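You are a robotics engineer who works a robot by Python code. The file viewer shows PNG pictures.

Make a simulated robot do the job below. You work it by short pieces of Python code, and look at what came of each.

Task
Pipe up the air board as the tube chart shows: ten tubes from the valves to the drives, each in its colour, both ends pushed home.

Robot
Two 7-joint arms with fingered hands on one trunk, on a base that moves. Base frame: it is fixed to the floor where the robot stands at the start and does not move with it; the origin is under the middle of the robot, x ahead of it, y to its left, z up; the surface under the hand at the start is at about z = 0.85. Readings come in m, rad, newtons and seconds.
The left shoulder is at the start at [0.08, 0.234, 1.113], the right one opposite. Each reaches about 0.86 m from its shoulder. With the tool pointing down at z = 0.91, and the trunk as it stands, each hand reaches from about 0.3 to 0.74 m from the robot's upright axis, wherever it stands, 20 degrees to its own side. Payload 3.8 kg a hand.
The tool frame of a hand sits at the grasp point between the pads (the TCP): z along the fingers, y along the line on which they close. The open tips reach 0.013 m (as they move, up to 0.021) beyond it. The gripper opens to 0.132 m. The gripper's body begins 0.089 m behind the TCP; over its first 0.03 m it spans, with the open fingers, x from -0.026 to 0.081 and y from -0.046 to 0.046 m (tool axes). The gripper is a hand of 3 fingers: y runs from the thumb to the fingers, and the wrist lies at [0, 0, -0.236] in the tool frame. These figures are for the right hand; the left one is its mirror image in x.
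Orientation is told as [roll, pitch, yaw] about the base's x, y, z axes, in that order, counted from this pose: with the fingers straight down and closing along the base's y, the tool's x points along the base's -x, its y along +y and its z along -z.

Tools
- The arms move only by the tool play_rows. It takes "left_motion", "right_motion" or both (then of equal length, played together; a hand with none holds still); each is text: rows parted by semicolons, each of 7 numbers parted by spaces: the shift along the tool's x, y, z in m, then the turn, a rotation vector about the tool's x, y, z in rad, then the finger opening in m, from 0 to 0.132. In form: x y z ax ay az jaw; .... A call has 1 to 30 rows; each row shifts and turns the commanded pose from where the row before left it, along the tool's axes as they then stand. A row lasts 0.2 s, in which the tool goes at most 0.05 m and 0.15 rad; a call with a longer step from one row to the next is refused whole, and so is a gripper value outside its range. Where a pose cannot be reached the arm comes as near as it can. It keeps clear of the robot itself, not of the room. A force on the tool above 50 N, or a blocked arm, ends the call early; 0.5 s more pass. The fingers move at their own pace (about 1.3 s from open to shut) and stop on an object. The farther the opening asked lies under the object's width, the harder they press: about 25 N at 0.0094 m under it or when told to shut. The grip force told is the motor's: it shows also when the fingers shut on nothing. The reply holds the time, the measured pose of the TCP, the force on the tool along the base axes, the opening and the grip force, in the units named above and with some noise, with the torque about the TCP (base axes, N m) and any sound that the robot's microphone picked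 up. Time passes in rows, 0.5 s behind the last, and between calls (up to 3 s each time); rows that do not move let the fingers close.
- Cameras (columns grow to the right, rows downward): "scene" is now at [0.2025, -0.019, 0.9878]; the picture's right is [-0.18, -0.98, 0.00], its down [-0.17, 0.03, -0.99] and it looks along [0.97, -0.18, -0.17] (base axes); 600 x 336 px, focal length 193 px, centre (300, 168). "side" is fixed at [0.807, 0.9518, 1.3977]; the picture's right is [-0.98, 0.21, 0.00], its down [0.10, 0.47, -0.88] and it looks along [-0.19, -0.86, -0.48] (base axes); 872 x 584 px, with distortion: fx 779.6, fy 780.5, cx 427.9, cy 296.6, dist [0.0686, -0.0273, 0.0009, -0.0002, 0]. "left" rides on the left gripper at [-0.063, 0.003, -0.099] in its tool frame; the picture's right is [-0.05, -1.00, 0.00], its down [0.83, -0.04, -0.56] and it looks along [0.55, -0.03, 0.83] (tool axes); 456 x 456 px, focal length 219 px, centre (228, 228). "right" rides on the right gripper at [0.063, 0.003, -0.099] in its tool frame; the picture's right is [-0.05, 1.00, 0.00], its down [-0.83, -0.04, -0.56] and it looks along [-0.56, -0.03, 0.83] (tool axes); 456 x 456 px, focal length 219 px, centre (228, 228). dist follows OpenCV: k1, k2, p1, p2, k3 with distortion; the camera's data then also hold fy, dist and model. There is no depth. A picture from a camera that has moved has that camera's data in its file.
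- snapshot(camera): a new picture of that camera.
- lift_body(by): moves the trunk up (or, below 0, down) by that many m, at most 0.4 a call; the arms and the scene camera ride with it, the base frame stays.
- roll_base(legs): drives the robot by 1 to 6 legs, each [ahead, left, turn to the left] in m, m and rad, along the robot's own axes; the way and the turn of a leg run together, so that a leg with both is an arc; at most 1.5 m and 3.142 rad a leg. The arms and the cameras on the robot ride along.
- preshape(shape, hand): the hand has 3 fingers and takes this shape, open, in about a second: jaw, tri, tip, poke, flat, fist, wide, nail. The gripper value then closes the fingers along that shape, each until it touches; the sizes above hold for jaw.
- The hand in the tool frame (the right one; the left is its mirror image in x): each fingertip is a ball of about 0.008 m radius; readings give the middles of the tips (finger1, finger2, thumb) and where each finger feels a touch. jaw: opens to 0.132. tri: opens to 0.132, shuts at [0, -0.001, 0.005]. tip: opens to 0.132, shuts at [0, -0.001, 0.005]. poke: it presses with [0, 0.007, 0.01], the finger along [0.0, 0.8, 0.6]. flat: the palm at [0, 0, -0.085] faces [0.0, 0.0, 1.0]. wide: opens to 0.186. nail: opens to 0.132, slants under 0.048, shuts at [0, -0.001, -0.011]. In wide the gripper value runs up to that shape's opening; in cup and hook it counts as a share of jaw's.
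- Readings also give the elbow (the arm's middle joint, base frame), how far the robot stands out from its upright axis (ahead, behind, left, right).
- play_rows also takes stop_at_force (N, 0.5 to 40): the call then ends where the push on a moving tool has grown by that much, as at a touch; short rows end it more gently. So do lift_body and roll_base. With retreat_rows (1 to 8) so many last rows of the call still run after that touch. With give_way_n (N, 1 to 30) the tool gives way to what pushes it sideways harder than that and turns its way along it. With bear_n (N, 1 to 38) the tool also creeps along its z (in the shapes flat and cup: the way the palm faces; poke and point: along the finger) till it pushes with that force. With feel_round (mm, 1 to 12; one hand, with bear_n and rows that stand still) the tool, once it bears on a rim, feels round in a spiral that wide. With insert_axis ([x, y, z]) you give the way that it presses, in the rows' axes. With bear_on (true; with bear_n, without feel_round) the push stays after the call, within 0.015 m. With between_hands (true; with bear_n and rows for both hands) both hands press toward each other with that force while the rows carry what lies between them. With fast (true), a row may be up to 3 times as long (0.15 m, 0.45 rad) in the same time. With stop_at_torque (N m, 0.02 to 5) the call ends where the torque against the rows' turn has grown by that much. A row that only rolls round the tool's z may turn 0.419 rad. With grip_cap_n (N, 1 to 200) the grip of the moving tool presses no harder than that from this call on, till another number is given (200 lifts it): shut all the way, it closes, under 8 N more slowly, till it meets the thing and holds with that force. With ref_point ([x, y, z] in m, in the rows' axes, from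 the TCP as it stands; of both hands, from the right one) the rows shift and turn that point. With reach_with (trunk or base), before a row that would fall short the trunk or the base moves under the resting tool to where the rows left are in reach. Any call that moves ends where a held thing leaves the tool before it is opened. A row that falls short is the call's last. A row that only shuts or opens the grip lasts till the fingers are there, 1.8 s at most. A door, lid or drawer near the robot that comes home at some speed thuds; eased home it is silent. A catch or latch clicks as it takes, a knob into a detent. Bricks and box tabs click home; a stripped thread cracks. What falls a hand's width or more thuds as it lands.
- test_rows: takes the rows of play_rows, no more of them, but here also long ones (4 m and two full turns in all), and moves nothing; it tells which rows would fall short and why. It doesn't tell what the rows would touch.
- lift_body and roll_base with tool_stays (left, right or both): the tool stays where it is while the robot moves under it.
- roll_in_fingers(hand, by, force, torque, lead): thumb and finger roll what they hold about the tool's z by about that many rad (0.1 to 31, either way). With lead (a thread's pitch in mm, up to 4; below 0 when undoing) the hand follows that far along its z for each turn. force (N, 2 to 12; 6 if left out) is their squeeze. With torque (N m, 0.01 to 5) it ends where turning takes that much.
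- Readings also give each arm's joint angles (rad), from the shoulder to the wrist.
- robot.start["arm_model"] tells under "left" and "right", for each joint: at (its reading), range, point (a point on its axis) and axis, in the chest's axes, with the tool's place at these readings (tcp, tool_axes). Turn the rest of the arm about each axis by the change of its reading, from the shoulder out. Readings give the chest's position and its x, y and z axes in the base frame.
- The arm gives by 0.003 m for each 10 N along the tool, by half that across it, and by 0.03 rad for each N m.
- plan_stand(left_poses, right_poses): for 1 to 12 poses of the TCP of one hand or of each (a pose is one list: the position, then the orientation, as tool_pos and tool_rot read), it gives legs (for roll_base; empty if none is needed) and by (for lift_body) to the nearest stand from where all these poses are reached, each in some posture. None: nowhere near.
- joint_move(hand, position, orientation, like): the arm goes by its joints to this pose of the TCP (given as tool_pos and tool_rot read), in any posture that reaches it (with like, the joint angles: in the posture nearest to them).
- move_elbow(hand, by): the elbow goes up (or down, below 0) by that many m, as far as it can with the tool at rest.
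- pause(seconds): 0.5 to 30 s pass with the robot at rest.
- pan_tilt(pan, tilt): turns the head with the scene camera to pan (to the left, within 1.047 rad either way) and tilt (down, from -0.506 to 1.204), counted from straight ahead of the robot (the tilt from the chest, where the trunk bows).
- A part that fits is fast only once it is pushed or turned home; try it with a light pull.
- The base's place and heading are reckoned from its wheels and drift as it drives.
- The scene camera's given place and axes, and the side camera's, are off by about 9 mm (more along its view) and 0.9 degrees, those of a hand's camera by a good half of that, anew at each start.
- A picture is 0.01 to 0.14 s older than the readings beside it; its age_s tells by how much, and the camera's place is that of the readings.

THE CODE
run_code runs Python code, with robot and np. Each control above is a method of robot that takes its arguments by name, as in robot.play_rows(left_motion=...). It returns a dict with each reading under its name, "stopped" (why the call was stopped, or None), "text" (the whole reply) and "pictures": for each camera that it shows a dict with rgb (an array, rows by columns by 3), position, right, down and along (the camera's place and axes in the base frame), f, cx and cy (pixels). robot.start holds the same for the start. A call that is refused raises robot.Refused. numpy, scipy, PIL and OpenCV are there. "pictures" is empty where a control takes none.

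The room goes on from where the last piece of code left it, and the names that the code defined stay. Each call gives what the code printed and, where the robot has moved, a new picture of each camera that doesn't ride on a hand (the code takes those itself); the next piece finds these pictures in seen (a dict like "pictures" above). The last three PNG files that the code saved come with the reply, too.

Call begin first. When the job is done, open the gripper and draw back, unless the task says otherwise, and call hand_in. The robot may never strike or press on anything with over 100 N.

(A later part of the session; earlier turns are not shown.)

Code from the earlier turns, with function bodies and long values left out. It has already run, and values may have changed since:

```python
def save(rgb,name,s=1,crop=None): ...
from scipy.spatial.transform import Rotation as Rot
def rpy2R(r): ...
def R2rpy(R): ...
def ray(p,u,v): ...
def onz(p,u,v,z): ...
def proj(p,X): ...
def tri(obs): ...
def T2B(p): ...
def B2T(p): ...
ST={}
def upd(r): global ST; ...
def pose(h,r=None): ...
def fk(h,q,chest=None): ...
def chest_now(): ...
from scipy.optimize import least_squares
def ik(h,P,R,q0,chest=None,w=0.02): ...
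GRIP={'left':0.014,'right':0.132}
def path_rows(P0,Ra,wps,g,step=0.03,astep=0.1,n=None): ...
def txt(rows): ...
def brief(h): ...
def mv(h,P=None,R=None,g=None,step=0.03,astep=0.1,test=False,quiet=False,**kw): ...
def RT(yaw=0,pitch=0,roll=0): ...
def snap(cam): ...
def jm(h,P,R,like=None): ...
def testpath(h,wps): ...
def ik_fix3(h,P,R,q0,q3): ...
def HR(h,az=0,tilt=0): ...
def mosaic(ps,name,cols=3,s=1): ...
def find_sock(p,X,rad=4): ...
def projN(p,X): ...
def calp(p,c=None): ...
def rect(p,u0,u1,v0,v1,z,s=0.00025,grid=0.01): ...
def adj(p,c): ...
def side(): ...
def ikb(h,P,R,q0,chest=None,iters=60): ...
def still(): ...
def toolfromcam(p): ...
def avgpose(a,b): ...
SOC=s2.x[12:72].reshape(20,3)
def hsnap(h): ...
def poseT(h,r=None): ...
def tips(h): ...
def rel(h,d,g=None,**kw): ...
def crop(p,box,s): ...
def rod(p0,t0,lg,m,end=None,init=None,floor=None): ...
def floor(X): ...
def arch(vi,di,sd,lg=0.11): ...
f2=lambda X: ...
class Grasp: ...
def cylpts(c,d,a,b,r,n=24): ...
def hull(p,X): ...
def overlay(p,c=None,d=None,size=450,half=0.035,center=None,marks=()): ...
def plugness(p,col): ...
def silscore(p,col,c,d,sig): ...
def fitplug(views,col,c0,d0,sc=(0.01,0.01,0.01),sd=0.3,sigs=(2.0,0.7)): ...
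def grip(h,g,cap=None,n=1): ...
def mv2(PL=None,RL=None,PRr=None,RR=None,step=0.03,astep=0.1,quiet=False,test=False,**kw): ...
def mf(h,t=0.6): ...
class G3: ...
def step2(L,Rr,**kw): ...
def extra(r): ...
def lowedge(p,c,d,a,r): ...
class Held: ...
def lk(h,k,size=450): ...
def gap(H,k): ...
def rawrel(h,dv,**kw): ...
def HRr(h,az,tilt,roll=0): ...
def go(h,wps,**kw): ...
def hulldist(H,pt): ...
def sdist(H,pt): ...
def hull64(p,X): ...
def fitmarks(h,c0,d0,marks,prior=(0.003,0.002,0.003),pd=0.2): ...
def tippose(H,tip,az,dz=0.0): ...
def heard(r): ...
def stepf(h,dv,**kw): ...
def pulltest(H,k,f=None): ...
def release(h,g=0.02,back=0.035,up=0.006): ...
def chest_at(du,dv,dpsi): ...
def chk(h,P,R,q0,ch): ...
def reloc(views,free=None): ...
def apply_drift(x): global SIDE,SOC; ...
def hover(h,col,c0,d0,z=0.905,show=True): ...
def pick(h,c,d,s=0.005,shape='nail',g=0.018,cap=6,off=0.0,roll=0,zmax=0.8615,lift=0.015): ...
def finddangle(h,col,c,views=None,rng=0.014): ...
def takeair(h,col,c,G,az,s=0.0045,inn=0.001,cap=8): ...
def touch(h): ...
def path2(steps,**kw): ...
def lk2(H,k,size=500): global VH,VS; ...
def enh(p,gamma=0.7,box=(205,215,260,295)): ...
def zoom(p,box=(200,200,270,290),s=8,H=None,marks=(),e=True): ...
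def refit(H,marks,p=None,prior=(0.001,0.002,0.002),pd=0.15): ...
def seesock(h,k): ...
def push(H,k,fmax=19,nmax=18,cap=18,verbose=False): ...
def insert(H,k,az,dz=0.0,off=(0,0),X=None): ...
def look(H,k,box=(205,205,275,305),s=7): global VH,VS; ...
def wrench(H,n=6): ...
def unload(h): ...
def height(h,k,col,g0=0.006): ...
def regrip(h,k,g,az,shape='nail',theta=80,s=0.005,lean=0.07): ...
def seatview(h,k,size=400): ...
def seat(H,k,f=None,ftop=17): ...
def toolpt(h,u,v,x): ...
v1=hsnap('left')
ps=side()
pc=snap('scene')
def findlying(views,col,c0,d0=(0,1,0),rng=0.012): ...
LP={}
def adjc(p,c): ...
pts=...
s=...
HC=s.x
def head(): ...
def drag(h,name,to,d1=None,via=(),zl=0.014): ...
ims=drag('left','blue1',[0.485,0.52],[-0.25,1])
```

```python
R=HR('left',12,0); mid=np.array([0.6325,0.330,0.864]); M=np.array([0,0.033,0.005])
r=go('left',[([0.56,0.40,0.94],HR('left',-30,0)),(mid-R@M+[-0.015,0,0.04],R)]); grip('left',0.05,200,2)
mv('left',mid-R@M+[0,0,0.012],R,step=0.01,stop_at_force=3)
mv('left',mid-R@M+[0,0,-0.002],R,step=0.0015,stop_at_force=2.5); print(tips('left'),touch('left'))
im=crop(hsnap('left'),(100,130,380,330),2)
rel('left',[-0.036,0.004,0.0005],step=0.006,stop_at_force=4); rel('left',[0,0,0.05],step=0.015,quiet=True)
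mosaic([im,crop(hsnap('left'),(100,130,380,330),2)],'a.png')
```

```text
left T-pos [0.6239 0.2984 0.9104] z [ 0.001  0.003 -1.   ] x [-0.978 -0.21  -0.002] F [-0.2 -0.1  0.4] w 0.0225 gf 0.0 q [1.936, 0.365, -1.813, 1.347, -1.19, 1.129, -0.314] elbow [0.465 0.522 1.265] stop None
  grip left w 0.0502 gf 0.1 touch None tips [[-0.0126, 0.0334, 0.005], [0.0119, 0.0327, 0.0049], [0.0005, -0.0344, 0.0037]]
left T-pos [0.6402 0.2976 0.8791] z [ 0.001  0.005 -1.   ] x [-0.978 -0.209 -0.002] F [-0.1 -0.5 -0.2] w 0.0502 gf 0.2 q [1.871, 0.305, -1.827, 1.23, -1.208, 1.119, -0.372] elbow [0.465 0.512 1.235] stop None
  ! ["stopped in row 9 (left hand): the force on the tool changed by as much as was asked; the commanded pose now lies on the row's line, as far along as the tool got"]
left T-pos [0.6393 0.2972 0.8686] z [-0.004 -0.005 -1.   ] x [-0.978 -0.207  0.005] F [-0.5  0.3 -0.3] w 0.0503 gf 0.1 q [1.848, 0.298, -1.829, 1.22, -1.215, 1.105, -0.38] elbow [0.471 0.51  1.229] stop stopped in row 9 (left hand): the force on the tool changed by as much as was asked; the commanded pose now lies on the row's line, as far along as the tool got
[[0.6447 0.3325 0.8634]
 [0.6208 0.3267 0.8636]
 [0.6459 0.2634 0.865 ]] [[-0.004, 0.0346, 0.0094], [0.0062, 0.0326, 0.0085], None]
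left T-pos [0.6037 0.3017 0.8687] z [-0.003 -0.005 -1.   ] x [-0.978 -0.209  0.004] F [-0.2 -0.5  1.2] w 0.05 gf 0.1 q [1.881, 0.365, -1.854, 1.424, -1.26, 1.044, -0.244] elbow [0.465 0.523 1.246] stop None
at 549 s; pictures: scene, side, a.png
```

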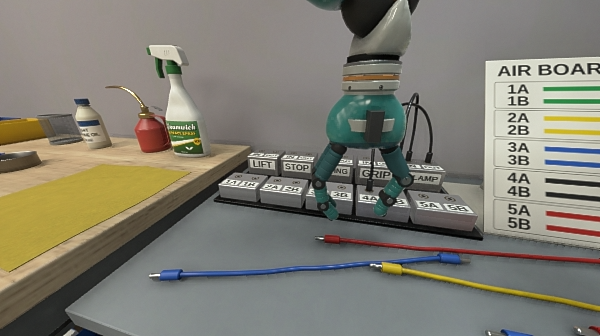

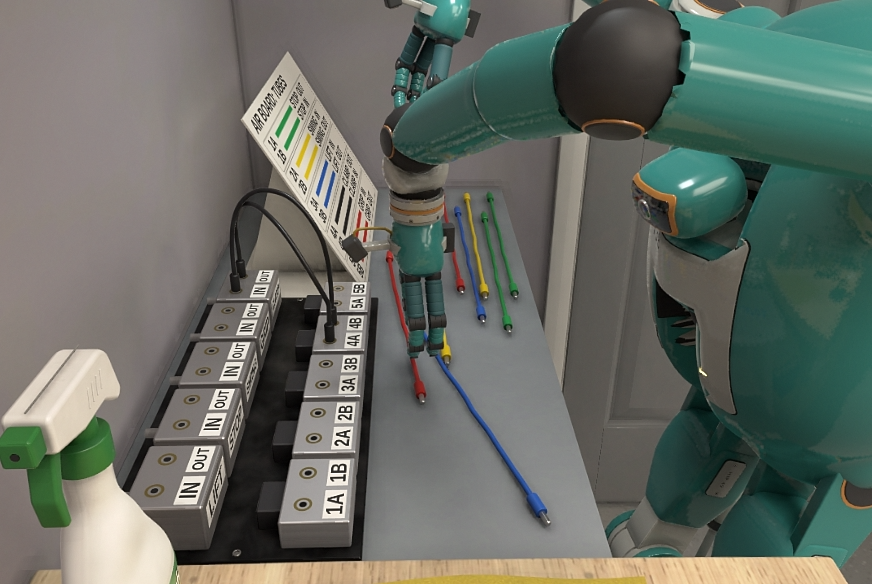

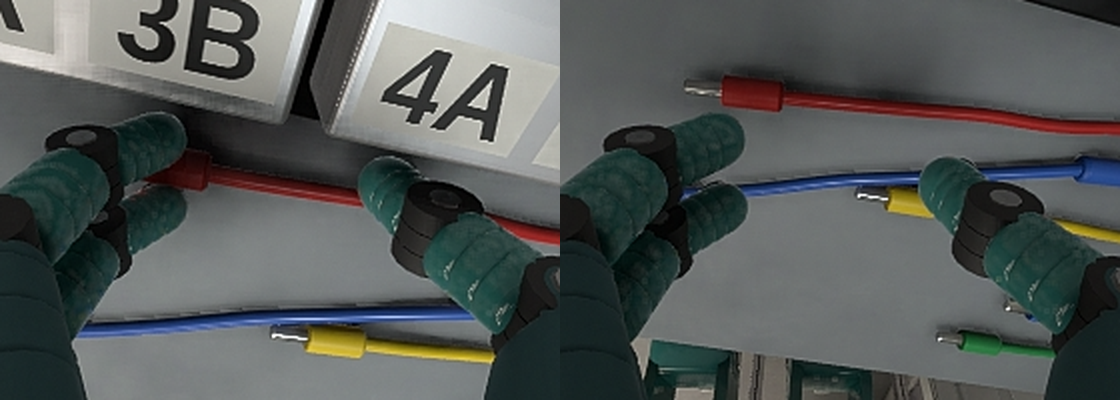

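```python
def nailpick(h,name,s=0.003,off=0.001):
    col,c0,d0=LP[name]
    if ST[h+'_shape']!='nail': upd(robot.preshape(shape='nail',hand=h)); grip(h,0.026,200,6)
    else: GRIP[h]=0.026
    res=hover(h,col,c0,d0,z=0.892,show=False)
    if res is None: return False,[]
    c,d=res; LP[name]=(col,c,d); ims=pick(h,c,d,s=s,off=off)
    if GRIP[h]>0: return False,ims
    grip(h,0,14,6); t=touch(h)
    return bool(t) and all(x is not None for x in t),ims[-1:]+[crop(hsnap(h),(170,180,300,300),3.5)]
go('left',[([0.57,0.35,0.97],HR('left',-80,0))])
LP['red1']=('red',np.array([0.598,0.333,0.856]),np.array([-0.12,1,0]))
ok,ims=nailpick('left','red1')
def present(z=1.23):
    P,R=poseT('left')
    for wp in[(P+[0,0,0.08],R),([0.575,P[1]*0.7+0.3*0.44,1.05],HR('left',-85,5)),([0.575,0.44,1.14],HR('left',-82,30)),([0.57,0.50,z],HR('left',-76,50))]:
        r=go('left',[wp],step=0.02)
        if r is None or r['stopped']: return False
    print(touch('left')); return True
if ok: ok=present()
mosaic(ims,'a.png')
```

```text
left T-pos [0.5692 0.3498 0.97  ] z [ 0.004 -0.001 -1.   ] x [-0.173  0.985 -0.001] F [-0.5 -0.7 -0.6] w 0.0509 gf 0.0 q [1.922, 0.654, -1.637, 1.726, -1.309, 1.257, -1.77] elbow [0.438 0.608 1.29 ] stop None
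  grip left w 0.0255 gf 0.0 touch None tips [[-0.0126, 0.0205, -0.0102], [0.0115, 0.0201, -0.0099], [0.0001, -0.022, -0.012]]
left T-pos [0.5991 0.3221 0.8912] z [ 0.     0.006 -1.   ] x [-0.116  0.993  0.006] F [ 0.2 -0.6  0.3] w 0.0255 gf 0.0 q [1.798, 0.468, -1.686, 1.51, -1.401, 1.194, -1.868] elbow [0.462 0.566 1.237] stop None
plug [0.6003 0.3323 0.856 ] [-0.1484  0.9889  0.    ] [0.51]
  above: err [0.0008 0.0004]
  down True tips z [0.8578 0.858  0.8591] None
  shut 0.0088 5.7 [[-0.0092, 0.0079, -0.0083], [0.0115, 0.0068, -0.008], [0.0002, -0.0084, -0.0097]] [0.8577 0.8574 0.859 ]
  lifted 0.0076 4.1 [[-0.0069, 0.0056, -0.0095], [0.0109, 0.0056, -0.0104], [0.0012, -0.007, -0.0104]]
  grip left w 0.0058 gf 10.3 touch [[-0.0075, 0.0052, -0.009], [0.0117, 0.0052, -0.0099], [0.0012, -0.0059, -0.0101]] tips [[-0.0117, 0.0101, -0.0107], [0.0118, 0.0108, -0.0115], [0.0005, -0.0119, -0.0117]]
left T-pos [0.6013 0.3266 0.9412] z [ 0.001  0.007 -1.   ] x [-0.15   0.989  0.007] F [ 0.1 -1.   0.4] w 0.0058 gf 10.1 q [1.868, 0.52, -1.639, 1.532, -1.333, 1.264, -1.857] elbow [0.454 0.573 1.263] stop None
left T-pos [0.5757 0.363  1.0503] z [ 0.006 -0.089 -0.996] x [-0.081  0.993 -0.089] F [-0.2 -0.1 -0.8] w 0.0058 gf 10.0 q [1.962, 0.782, -1.504, 1.712, -1.189, 1.354, -1.965] elbow [0.416 0.634 1.314] stop None
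left T-pos [0.5745 0.4409 1.1384] z [ 0.071 -0.498 -0.864] x [-0.122  0.856 -0.503] F [ 0.6 -0.5 -0.8] w 0.0056 gf 9.7 q [1.813, 1.206, -1.29, 1.763, -0.916, 1.262, -2.257] elbow [0.328 0.746 1.299] stop None
left T-pos [0.5699 0.4994 1.2308] z [ 0.185 -0.742 -0.644] x [-0.162  0.623 -0.765] F [-0.7  0.2  0.3] w 0.0055 gf 9.8 q [1.714, 1.435, -1.14, 1.679, -0.611, 1.239, -2.423] elbow [0.26  0.782 1.294] stop None
[[-0.0071, 0.0046, -0.0063], [0.0104, 0.0047, -0.0109], [0.0012, -0.0058, -0.0093]]
at 574 s; pictures: scene, side, a.png
```

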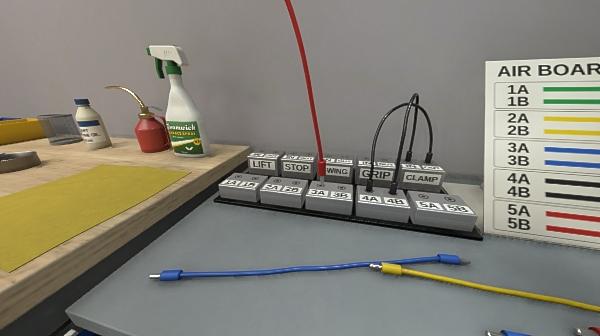

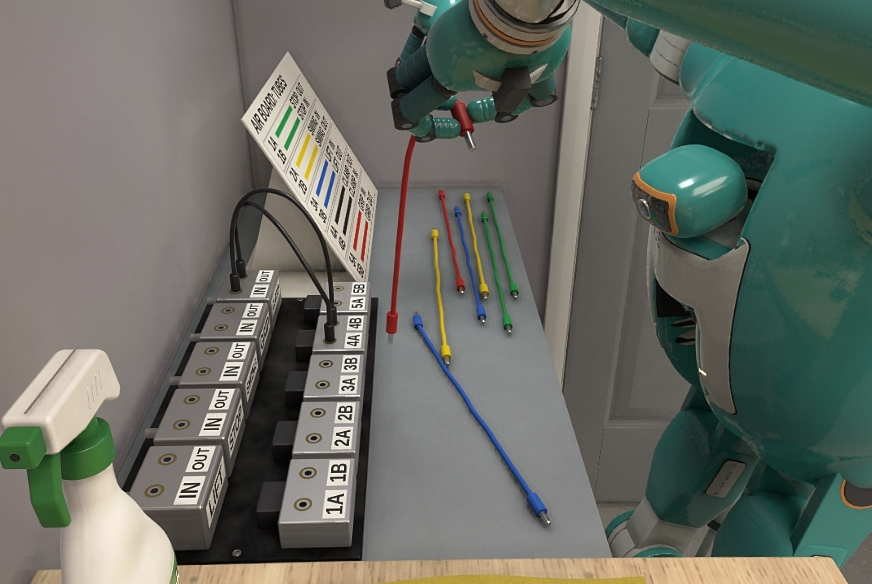

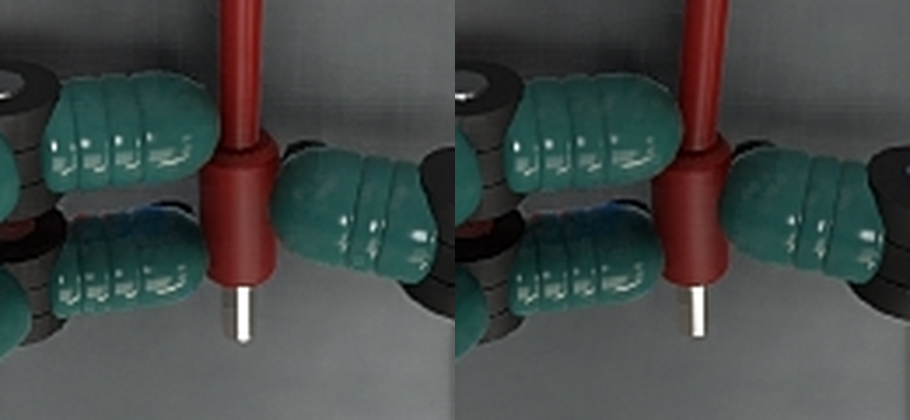

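```python
def finddangle(col,c,vs,rng=0.024):
    dn=np.array([0,0,-1.])
    for rr,st,sg in((rng,0.006,2.5),(0.004,0.002,1.2)):
        g=np.arange(-rr,rr+1e-6,st); best=max(((sum(silscore(p,col,c+[a,b,e],dn,sg) for p in vs),(a,b,e)) for a in g for b in g for e in g)); c=c+best[1]
    c,d,scs=fitplug(vs,col,c,dn,sd=0,sigs=(0.7,)); print('dangling',c,scs); return c,scs
def second(h): return side() if h=='right' else head()
def takeair(h,col,c,G,az,s=0.0045,inn=0.001,cap=8,view2=None):
    view2=view2 or (lambda:second(h)); dn=np.array([0,0,-1.])
    def tgt(c):
        P,R=G.pose(c+[0,0,s],az); return P+R[:,2]*inn,R
    P,R=tgt(c); mv(h,P-R[:,2]*0.025,R,g=0.032,quiet=True); upd(robot.pause(seconds=0.5)); vs=[hsnap(h),view2()]
    c,d,scs=fitplug(vs,col,c,dn,sc=(0.005,0.005,0.004),sd=0); print('  near',c,scs); ims=[overlay(p,c,d,300,0.03) for p in vs]
    if min(scs)<0.2: print('  poor fit'); return None,ims
    P,R=tgt(c); mv(h,P,R,step=0.008,quiet=True); upd(robot.pause(seconds=0.5)); p=hsnap(h)
    c2,d,scs=fitplug([p],col,c,dn,sc=(0.003,0.003,0),sd=0,sigs=(1.2,0.7)); P2,R2=tgt(c2); print('  refit',c2,scs,'shift',P2-poseT(h)[0])
    if scs[0]<0.2 or np.linalg.norm(c2-c)>0.005: return None,ims+[overlay(p,c2,d,300,0.03)]
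    mv(h,P2,R2,g=0.016,quiet=True); grip(h,0.0,5,3); grip(h,0,cap,3)
    H=Held(h,G.M+G.d*s-np.array([0,0,inn])+[0,0.001,0],G.d); c,d=H.world(); t=touch(h)
    return (H if t and all(x is not None for x in t) else None),ims+[overlay(hsnap(h),c,d,300,0.03)]
def rtake(col,theta=75,cap=10,c0=(0.62,0.35,0.965)):
    upd(robot.pause(seconds=1)); c,scs=finddangle(col,np.array(c0),[side(),head()])
    if min(scs)<0.2: return None,[]
    G=G3('right',theta); P,R=G.pose(c,60); GRIP['right']=0.036
    r=go('right',[([0.60,0.20,1.05],HR('right',55,50)),(P-R[:,2]*0.05,R)],grip_cap_n=200)
    if r is None: return None,[]
    return takeair('right',col,c,G,60,cap=cap)
HB,ims=rtake('red'); print(HB); mosaic(ims,'a.png',4)
```

```text
dangling [0.6224 0.3614 0.9596] [0.57, 0.55]
right T-pos [0.5969 0.3154 0.973 ] z [ 0.483  0.837 -0.258] x [0.129 0.223 0.966] F [-0.4 -0.4 -0.1] w 0.0346 gf 0.1 q [0.548, 0.92, -0.782, 2.293, -2.868, 0.552, -0.876] elbow [ 0.409 -0.168  0.999] stop None
  near [0.621  0.3633 0.9596] [0.43, 0.57]
  refit [0.6215 0.3634 0.9596] [0.41] shift [-0.001   0.0003 -0.0004]
  grip right w 0.0036 gf 4.2 touch [[0.007, 0.0041, 0.0054], [-0.0107, 0.0044, 0.0061], [-0.0002, -0.0063, 0.0047]] tips [[0.0116, 0.0089, 0.0058], [-0.0117, 0.0109, 0.0069], [0.0005, -0.013, 0.0043]]
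  grip right w 0.0042 gf 9.8 touch [[0.0063, 0.0045, 0.0049], [-0.0115, 0.0048, 0.0067], [-0.001, -0.0057, 0.004]] tips [[0.0117, 0.0082, 0.0054], [-0.0117, 0.0109, 0.0069], [0.0003, -0.0128, 0.0036]]
<Held object at 0x7f082b494050>
at 585 s; pictures: scene, side, a.png
```

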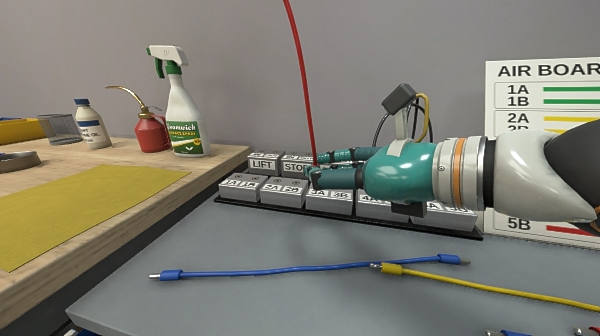

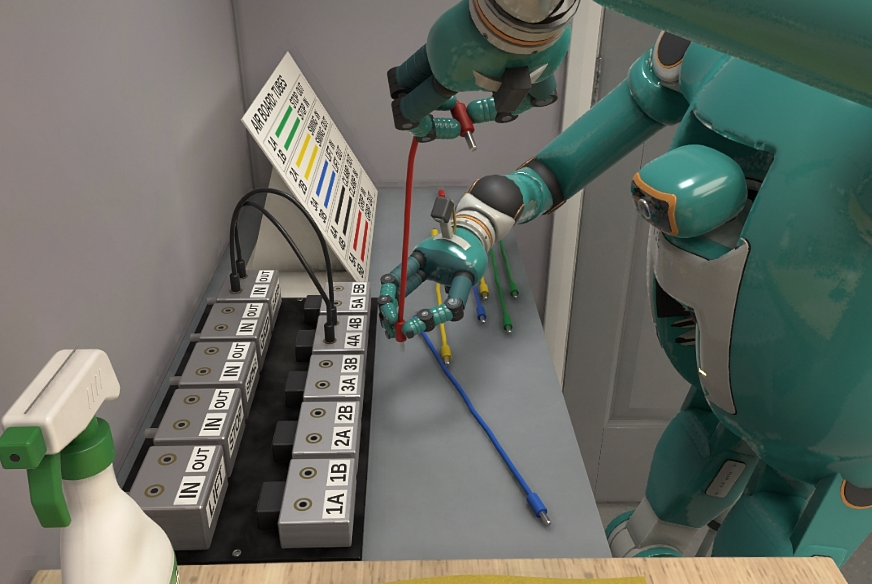

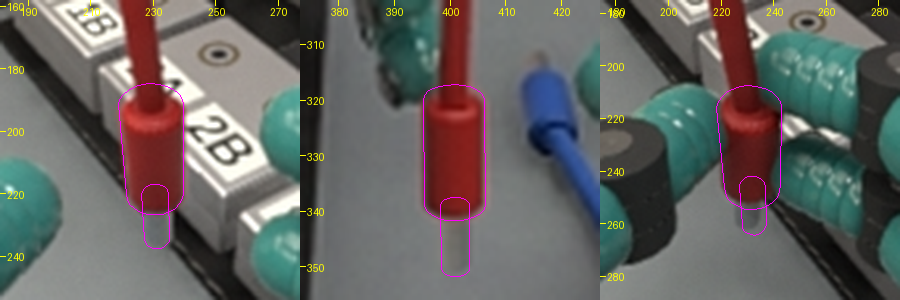

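```python
def swap():
    r=path2([(([0.59,0.53,1.15],HR('left',-72,55)),([0.61,0.29,1.09],HR('right',66,60))),
             (([0.625,0.43,1.04],HR('left',-65,65)),([0.60,0.235,1.25],HR('right',76,45)))],step=0.02,astep=0.08)
    if not r: return False
    grip('left',0.04,200,3); P,R=poseT('left'); r=mv('left',P-R[:,2]*0.07,R,step=0.015); 
    upd(robot.preshape(shape='jaw',hand='left')); grip('left',0.036,200,6); print(touch('right')); return True
ok=swap()
upd(robot.pause(seconds=1))
mosaic([hsnap('left')['rgb'],crop(hsnap('right'),(170,170,300,300),3.5)],'a.png')
```

```text
left T-pos [0.6251 0.4283 1.041 ] z [ 0.38  -0.821 -0.426] x [-0.179  0.386 -0.905] F [0.7 0.5 0.7] w 0.005 gf 9.5 q [1.292, 1.269, -1.243, 1.881, -0.658, 0.492, -2.649] elbow [0.294 0.789 1.194] stop None
right T-pos [0.5981 0.2352 1.2512] z [ 0.174  0.685 -0.708] x [0.171 0.687 0.706] F [-0.4  0.   0.2] w 0.0037 gf 10.3 q [1.412, 1.183, -0.417, 1.967, -1.258, 1.438, -1.48] elbow [ 0.499 -0.152  1.23 ] stop None
[[-0.0074, 0.0048, -0.009], [0.0107, 0.0047, -0.0101], [0.0022, -0.0044, -0.0083]] [[0.0058, 0.005, 0.0049], [-0.0105, 0.005, 0.0059], [-0.0005, -0.0065, 0.0055]]
  grip left w 0.0392 gf 0.1 touch None tips [[-0.0118, 0.0272, -0.0095], [0.0119, 0.0272, -0.0111], [-0.0006, -0.0286, -0.0121]]
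left T-pos [0.5986 0.487  1.0717] z [ 0.379 -0.821 -0.427] x [-0.18   0.388 -0.904] F [ 0.5 -0.3 -0.6] w 0.0392 gf 0.1 q [1.213, 1.44, -1.131, 1.901, -0.527, 0.641, -2.756] elbow [0.242 0.808 1.211] stop None
  grip left w 0.0371 gf 0.0 touch None tips [[-0.0112, 0.0264, 0.0054], [0.0117, 0.0264, 0.0054], [0.0001, -0.0284, 0.0044]]
[[0.0059, 0.0049, 0.0049], [-0.0105, 0.0052, 0.0054], [-0.0003, -0.0058, 0.0051]]
at 598 s; pictures: scene, side, a.png
```

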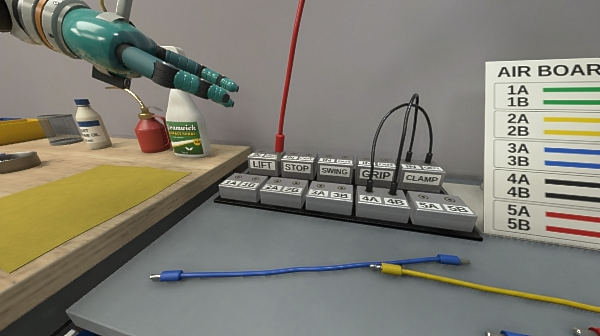

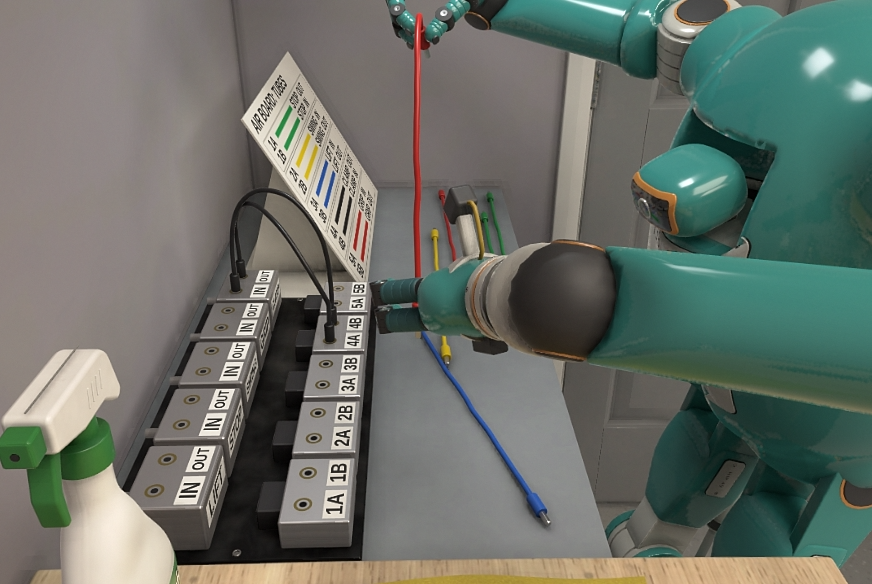

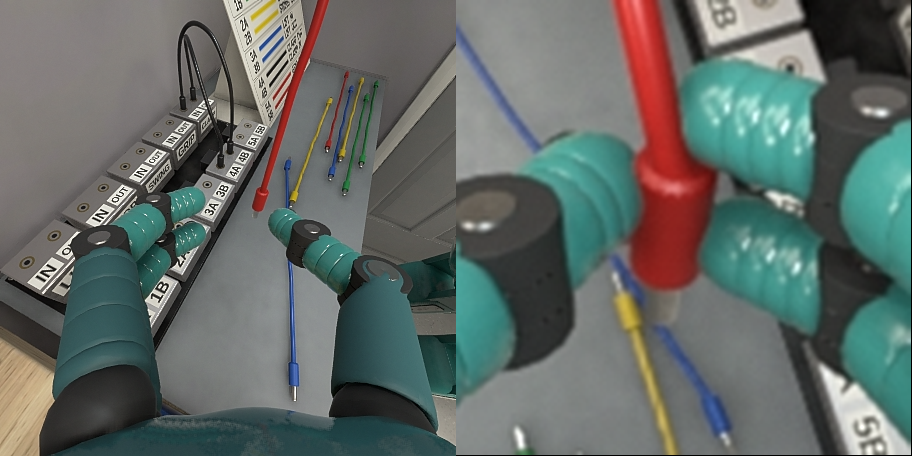

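```python
def ltake(col,theta=78,cap=10,c0=(0.605,0.41,0.995),az=-62):
    c,scs=finddangle(col,np.array(c0),[hsnap('left'),head()],rng=0.03)
    if min(scs)<0.2: return None,[]
    G=G3('left',theta); P,R=G.pose(c,az)
    r=go('left',[(P-R[:,2]*0.05,R)],grip_cap_n=200)
    if r is None: return None,[]
    return takeair('left',col,c,G,az,cap=cap)
HA,ims=ltake('red'); print(HA,brief('left')); mosaic(ims,'a.png',4)
```

```text
dangling [0.6019 0.4093 1.0065] [0.55, 0.48]
left T-pos [0.5785 0.4576 1.0168] z [ 0.461 -0.863 -0.205] x [-0.09   0.184 -0.979] F [0.2 0.4 0.3] w 0.0371 gf 0.1 q [0.71, 1.283, -0.796, 1.986, -0.487, 0.466, -3.023] elbow [0.214 0.808 1.109] stop None
  near [0.5992 0.4125 1.0065] [0.44, 0.49]
  refit [0.5983 0.4118 1.0065] [0.48] shift [-0.0005  0.0007 -0.0003]
  grip left w 0.0036 gf 5.0 touch [None, None, [-0.0017, -0.0094, 0.0082]] tips [[-0.0124, 0.0036, 0.0072], [0.012, 0.0122, 0.0058], [-0.0003, -0.0145, 0.0038]]
  grip left w 0.0003 gf 10.1 touch None tips [[-0.0113, 0.0016, 0.0037], [0.0115, 0.0039, 0.0027], [-0.0002, -0.0073, 0.0016]]
None left T-pos [0.5977 0.4154 1.0118] z [ 0.46  -0.863 -0.206] x [-0.098  0.181 -0.979] F [-0.2  0.3  0.4] w 0.0003 gf 10.1 q [0.75, 1.133, -0.789, 1.97, -0.81, 0.424, -2.73] elbow [0.243 0.789 1.079] stop stopped in row 3 (left hand): the held thing left the tool; the commanded pose is now the measured one
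at 610 s; pictures: scene, side, a.png
```

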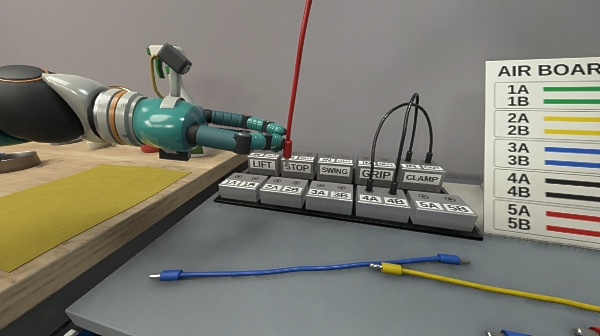

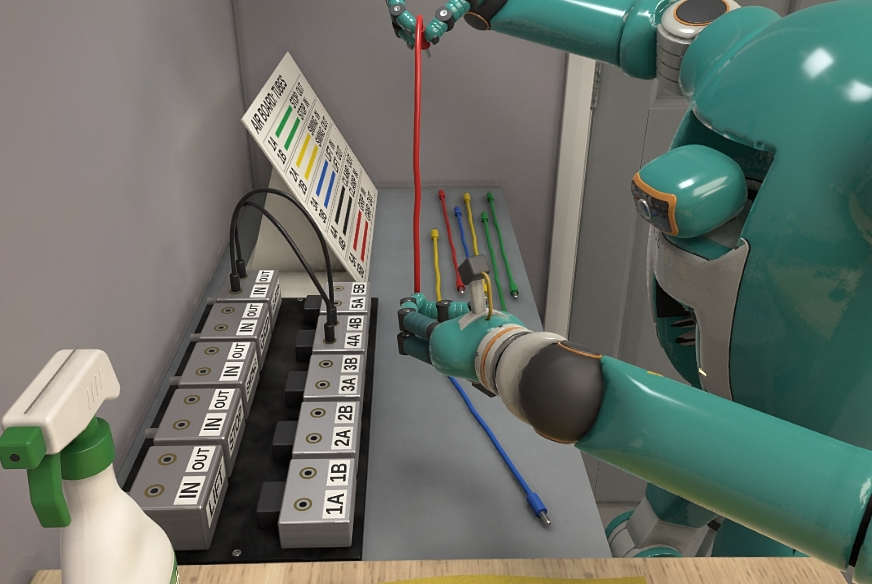

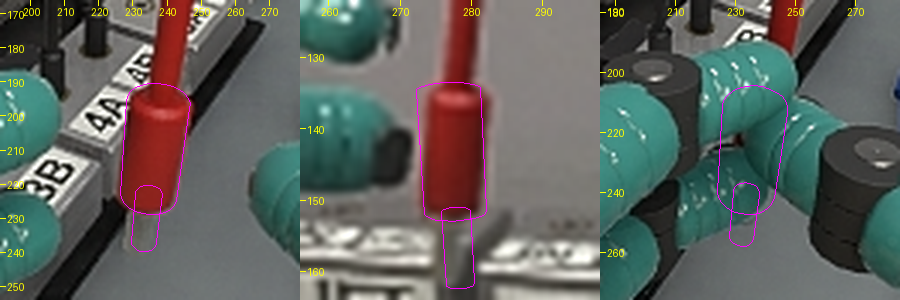

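```python
import inspect
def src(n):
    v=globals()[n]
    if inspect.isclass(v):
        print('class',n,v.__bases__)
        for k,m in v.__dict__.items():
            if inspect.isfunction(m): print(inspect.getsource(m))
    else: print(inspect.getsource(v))
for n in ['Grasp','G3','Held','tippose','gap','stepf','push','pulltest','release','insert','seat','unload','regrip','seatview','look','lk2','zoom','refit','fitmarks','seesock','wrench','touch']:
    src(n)
```

```text
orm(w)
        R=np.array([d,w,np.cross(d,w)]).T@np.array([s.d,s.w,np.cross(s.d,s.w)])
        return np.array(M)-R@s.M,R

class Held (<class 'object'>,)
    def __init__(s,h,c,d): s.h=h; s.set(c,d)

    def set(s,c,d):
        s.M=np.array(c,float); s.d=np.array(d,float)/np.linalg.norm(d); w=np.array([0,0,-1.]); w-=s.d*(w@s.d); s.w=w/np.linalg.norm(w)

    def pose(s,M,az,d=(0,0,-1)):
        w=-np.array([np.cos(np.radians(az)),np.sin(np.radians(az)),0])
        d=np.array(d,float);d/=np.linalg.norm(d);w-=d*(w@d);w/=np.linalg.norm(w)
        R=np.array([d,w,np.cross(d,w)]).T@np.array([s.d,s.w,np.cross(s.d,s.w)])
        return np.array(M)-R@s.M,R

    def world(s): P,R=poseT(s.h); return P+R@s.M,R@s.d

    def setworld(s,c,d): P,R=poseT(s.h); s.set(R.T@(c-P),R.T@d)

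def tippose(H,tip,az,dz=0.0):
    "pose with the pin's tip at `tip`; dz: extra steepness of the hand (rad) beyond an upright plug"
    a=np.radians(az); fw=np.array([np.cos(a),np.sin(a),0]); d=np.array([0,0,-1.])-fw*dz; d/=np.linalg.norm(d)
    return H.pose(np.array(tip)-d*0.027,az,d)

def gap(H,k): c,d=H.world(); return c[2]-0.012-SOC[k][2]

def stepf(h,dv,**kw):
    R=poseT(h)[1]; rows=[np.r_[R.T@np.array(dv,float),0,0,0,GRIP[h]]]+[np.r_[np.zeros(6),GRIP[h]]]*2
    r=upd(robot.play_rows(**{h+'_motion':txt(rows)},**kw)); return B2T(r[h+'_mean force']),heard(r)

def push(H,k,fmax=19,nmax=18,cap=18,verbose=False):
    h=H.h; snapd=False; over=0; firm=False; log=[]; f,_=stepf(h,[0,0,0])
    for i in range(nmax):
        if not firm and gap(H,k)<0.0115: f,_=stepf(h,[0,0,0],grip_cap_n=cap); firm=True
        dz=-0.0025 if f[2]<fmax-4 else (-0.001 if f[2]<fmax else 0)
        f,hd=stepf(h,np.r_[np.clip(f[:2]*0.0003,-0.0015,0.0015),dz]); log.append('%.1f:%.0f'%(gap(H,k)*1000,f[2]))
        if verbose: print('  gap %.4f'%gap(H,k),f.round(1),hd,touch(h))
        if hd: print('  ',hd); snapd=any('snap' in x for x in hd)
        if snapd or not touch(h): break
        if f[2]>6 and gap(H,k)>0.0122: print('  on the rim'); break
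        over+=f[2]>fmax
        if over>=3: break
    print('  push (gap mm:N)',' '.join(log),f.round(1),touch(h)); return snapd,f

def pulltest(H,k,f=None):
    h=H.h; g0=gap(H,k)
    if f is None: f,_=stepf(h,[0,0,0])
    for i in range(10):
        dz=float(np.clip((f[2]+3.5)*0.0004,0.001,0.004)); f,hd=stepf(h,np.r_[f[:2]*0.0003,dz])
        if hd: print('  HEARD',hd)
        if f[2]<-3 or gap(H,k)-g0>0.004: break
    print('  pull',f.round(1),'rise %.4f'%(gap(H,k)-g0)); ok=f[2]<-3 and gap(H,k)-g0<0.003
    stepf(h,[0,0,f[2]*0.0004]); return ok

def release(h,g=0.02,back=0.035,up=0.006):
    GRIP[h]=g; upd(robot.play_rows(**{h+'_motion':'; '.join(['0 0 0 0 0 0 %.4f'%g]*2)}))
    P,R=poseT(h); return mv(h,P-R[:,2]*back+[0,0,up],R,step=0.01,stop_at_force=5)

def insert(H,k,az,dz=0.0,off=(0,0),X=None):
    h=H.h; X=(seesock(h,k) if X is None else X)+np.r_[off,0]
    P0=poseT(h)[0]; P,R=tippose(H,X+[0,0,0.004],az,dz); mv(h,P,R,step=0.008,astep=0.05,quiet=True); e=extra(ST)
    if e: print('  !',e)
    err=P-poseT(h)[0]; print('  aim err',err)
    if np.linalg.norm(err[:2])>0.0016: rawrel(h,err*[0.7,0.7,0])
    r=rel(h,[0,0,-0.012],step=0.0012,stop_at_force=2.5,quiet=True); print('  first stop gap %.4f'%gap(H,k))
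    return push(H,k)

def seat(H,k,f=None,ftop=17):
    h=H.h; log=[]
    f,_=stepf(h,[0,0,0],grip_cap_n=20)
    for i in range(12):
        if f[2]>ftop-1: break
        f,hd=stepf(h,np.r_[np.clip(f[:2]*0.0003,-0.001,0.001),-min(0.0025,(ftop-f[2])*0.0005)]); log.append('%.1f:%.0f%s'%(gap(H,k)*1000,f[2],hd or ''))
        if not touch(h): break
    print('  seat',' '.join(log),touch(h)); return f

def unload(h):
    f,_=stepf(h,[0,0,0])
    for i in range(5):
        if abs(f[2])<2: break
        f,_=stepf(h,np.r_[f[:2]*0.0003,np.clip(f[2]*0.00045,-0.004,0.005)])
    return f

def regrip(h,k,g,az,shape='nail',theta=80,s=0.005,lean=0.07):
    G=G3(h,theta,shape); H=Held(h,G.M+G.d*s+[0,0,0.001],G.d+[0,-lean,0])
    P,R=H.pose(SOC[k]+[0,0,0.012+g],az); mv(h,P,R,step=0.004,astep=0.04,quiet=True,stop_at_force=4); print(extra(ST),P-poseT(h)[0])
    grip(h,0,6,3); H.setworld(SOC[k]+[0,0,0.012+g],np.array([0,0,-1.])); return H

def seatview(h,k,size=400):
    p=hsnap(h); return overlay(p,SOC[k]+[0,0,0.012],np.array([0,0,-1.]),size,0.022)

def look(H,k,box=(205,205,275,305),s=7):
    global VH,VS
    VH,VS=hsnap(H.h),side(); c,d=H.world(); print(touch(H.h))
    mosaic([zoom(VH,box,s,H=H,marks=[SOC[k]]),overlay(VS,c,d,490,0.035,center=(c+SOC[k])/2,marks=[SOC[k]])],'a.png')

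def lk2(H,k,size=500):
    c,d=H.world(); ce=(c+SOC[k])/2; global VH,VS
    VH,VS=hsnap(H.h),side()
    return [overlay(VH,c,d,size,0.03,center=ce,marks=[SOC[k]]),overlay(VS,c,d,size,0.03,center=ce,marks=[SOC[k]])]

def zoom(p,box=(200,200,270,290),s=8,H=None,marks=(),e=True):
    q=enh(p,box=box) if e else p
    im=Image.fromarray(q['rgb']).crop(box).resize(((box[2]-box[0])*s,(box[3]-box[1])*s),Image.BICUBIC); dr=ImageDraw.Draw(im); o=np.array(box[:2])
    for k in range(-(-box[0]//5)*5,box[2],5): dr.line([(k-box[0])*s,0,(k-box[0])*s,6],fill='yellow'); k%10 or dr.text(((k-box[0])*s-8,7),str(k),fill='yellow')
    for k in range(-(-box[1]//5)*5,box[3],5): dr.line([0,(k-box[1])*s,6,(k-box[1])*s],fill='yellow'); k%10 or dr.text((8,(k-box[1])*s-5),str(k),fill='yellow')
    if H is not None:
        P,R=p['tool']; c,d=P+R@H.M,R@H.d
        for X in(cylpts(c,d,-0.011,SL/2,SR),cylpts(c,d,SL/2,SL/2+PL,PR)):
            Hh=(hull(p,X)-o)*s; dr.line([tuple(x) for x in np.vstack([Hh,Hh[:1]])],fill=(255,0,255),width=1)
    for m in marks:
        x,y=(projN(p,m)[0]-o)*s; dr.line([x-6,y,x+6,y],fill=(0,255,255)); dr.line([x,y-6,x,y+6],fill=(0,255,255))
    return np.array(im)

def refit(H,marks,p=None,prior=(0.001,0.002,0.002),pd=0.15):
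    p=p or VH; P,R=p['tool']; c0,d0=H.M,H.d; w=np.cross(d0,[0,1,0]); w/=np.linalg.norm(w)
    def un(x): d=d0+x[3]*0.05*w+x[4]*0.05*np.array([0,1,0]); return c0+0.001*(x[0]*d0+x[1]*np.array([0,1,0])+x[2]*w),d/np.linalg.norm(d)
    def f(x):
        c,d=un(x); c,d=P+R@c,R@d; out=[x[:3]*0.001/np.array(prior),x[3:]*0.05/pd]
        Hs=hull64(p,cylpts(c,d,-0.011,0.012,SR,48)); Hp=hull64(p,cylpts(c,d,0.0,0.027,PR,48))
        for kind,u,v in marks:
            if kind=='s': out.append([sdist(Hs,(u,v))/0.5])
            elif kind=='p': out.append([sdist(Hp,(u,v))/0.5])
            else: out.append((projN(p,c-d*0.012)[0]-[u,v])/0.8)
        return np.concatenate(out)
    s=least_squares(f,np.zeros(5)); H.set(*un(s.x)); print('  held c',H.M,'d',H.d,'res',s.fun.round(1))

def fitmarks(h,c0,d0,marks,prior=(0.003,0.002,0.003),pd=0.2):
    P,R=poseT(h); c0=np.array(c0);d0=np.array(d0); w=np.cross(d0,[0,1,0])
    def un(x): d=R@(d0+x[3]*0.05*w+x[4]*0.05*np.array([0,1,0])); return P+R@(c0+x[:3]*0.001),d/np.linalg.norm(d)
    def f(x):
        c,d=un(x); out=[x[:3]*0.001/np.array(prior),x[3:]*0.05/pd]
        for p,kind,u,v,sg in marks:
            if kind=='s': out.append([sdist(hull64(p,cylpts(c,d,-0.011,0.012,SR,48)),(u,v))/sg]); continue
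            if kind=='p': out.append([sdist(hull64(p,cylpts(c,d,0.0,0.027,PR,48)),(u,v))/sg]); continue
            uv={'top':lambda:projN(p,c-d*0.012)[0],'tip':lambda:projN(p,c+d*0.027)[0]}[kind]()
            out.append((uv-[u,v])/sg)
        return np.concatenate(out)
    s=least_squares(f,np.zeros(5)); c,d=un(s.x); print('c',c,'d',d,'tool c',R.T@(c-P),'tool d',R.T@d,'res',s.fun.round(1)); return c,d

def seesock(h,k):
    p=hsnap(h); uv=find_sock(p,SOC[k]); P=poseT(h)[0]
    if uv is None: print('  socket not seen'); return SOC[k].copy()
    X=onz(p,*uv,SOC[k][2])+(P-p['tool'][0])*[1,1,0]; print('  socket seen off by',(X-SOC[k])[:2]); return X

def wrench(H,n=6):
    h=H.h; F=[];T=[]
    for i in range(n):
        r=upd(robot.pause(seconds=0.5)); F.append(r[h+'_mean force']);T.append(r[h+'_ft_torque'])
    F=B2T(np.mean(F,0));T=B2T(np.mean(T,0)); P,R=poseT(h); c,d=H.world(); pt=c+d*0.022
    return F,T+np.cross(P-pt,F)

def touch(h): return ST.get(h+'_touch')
at 610 s; pictures: none, as the robot has not moved
```

```python
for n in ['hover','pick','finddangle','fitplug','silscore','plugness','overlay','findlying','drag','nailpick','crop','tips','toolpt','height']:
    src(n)
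print(brief('left'));print(brief('right'));print(touch('left'),touch('right'),GRIP)
```

```text
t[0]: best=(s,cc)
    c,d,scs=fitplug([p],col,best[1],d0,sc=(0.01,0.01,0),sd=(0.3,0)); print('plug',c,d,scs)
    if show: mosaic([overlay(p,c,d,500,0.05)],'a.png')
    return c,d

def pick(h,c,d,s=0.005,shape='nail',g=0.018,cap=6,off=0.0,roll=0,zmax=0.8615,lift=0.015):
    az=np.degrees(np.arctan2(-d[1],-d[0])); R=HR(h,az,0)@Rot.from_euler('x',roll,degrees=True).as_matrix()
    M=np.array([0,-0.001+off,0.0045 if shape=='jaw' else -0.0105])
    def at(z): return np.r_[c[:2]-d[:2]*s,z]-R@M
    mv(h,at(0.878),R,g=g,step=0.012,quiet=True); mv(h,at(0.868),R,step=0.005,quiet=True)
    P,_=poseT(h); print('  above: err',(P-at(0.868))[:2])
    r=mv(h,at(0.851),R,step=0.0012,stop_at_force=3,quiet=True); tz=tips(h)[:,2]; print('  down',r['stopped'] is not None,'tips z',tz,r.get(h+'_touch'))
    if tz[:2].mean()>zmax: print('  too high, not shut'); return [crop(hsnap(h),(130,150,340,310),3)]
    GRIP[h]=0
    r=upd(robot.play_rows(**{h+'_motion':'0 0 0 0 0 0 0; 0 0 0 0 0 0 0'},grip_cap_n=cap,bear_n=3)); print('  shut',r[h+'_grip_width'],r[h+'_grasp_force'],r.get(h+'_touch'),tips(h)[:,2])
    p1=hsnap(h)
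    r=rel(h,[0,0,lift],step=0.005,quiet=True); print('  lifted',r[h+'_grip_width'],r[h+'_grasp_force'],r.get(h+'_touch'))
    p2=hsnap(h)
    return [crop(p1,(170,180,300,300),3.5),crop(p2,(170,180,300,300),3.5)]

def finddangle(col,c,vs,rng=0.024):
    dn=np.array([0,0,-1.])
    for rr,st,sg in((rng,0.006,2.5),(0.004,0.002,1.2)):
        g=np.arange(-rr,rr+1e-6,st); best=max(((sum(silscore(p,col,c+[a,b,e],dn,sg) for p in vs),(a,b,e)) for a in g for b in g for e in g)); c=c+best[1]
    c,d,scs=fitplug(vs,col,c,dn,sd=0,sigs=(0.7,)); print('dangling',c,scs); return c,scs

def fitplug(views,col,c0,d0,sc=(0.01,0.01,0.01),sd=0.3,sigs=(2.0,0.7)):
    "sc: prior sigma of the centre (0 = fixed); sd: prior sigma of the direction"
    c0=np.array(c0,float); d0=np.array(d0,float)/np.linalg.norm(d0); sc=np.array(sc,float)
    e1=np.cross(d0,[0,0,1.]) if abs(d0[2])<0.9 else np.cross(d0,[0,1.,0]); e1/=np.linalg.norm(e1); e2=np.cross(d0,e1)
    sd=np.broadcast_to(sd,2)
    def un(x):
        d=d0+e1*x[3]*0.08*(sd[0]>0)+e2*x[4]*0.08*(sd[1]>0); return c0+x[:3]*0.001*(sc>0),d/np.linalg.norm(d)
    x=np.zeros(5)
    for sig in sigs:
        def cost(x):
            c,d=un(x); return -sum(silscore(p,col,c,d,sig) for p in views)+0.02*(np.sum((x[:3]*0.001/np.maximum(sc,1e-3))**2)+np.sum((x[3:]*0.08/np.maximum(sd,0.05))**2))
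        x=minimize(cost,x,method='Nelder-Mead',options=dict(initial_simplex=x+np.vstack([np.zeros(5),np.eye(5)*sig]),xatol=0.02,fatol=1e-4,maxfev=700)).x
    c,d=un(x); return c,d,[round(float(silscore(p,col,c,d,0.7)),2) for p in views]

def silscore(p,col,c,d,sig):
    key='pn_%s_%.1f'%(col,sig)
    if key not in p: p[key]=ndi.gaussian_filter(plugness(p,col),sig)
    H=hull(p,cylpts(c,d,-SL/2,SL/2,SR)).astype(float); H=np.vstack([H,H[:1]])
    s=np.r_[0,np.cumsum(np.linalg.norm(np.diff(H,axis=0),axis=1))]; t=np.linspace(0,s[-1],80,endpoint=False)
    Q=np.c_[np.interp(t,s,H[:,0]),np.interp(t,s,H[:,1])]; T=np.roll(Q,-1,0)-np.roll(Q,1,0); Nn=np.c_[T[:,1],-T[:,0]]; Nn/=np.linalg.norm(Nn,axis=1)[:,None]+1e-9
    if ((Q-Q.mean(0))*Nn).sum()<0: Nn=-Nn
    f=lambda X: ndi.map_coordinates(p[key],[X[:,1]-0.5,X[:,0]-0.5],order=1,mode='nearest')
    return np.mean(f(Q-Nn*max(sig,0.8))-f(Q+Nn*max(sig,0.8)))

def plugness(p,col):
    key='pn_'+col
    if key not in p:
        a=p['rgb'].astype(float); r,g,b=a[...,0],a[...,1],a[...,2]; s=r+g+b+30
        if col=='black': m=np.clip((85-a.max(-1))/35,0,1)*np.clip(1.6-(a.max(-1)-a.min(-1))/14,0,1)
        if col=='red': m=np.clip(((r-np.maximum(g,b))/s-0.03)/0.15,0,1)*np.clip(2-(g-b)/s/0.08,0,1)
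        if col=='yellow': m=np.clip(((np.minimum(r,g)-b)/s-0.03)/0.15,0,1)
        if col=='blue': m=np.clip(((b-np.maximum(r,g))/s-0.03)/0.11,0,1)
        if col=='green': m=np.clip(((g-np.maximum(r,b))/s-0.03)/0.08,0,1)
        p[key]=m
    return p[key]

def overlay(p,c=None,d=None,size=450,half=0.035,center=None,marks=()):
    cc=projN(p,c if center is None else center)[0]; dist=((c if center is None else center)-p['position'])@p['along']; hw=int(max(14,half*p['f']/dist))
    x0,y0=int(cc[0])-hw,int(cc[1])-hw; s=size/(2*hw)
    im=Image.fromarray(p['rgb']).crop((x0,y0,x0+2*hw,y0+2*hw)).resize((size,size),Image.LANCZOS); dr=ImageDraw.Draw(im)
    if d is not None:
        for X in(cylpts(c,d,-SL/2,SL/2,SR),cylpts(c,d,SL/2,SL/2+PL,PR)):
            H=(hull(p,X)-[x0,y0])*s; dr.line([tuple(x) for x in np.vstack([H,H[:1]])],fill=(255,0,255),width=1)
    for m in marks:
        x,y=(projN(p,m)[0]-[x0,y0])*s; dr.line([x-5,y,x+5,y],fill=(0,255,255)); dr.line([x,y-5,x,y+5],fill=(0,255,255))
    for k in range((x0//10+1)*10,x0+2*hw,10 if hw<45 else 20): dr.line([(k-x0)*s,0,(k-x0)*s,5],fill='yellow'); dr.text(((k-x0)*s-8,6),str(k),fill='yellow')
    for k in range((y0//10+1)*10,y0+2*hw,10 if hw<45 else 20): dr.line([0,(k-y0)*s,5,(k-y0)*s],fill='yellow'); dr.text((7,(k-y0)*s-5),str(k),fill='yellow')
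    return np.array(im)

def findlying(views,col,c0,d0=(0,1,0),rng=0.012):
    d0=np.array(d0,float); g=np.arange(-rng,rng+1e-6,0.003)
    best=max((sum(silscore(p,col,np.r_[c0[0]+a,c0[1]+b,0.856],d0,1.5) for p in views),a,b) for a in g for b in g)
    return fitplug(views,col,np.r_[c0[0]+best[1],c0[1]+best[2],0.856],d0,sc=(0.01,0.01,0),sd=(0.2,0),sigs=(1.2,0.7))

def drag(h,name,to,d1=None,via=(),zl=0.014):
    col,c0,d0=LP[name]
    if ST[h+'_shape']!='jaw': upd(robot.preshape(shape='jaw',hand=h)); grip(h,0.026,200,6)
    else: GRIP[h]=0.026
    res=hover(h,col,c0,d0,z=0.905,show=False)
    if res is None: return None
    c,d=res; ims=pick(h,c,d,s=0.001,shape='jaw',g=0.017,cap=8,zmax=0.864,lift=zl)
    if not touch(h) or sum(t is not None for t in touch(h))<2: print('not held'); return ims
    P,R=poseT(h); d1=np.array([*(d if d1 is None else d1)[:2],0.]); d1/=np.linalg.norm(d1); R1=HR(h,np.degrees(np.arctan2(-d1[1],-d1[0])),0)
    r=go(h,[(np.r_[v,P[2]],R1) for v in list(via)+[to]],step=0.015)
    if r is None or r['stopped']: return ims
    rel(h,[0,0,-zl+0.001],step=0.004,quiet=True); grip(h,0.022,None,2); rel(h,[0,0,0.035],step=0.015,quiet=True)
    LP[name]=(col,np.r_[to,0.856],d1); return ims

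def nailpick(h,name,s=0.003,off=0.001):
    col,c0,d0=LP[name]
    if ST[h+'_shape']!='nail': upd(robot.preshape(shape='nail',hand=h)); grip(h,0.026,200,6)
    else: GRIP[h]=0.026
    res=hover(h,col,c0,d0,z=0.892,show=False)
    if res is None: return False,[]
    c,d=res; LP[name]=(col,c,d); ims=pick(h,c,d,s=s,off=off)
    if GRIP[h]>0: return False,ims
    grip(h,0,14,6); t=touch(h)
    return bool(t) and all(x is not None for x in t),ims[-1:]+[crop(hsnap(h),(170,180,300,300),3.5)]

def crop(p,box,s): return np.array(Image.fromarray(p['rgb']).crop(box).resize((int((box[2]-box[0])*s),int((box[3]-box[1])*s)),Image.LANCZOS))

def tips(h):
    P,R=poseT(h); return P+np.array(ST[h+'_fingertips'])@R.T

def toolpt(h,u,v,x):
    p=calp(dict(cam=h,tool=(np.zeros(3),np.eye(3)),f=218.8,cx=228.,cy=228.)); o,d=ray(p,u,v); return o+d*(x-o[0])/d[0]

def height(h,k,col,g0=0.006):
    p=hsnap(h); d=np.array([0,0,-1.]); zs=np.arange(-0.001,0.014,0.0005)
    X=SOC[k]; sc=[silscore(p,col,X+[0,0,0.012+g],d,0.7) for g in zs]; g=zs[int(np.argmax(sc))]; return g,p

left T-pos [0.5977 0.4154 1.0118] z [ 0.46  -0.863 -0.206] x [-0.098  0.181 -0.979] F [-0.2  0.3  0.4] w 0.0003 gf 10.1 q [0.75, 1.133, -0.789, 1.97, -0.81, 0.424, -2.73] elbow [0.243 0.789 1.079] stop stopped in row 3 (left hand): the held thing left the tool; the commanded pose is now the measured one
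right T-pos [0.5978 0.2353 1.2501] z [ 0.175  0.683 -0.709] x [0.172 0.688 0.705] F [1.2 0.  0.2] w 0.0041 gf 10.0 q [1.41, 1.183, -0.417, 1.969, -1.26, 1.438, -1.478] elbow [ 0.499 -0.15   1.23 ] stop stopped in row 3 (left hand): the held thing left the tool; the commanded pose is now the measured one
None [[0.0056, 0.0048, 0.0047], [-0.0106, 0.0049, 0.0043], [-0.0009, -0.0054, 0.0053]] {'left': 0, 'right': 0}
at 610 s; pictures: none, as the robot has not moved
```

```python
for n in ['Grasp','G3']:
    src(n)
P,R=poseT('left'); mv('left',P-R[:,2]*0.012,R,step=0.006,quiet=True)
grip('left',0.036,200,6)
P,R=poseT('left'); mv('left',P-R[:,2]*0.035,R,step=0.015)
upd(robot.pause(seconds=2))
vs=[hsnap('left'),head(),side()]
c,scs=finddangle('red',np.array([0.60,0.41,1.006]),vs[:2],rng=0.018)
mosaic([overlay(p,c,np.array([0,0,-1.]),400,0.04) for p in vs]+[vs[0]['rgb']],'a.png',cols=2)
print(touch('right'))
```

```text
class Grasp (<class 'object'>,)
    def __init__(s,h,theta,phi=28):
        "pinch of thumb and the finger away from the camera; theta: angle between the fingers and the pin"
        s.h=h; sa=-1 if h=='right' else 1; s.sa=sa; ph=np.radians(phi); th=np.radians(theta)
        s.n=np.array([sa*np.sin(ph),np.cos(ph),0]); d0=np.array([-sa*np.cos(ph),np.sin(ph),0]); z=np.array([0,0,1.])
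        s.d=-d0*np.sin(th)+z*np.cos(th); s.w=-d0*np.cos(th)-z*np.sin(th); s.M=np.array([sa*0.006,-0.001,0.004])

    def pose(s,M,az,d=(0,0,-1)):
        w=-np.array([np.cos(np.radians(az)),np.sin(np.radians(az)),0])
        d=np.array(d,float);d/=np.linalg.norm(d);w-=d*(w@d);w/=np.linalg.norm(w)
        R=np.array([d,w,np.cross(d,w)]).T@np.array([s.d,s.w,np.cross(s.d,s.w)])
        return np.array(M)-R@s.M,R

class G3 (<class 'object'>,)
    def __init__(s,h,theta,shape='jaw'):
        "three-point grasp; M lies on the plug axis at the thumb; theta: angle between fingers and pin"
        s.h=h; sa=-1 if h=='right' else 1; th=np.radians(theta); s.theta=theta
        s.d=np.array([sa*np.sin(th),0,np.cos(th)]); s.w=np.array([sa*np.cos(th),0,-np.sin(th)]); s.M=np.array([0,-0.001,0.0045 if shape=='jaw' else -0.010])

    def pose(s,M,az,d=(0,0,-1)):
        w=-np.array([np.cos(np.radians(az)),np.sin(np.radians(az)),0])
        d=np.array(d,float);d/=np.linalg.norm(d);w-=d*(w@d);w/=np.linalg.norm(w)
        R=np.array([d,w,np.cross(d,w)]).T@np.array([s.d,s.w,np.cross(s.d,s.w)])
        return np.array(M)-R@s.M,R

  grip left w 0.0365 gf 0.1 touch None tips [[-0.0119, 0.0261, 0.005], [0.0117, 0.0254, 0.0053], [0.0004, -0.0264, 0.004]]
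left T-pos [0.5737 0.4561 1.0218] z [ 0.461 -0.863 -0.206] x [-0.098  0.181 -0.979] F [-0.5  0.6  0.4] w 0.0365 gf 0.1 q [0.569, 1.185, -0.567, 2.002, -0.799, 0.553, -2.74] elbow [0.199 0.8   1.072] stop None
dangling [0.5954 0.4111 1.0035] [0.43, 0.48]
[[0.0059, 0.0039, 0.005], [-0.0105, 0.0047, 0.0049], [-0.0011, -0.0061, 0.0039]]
at 619 s; pictures: scene, side, a.png
```

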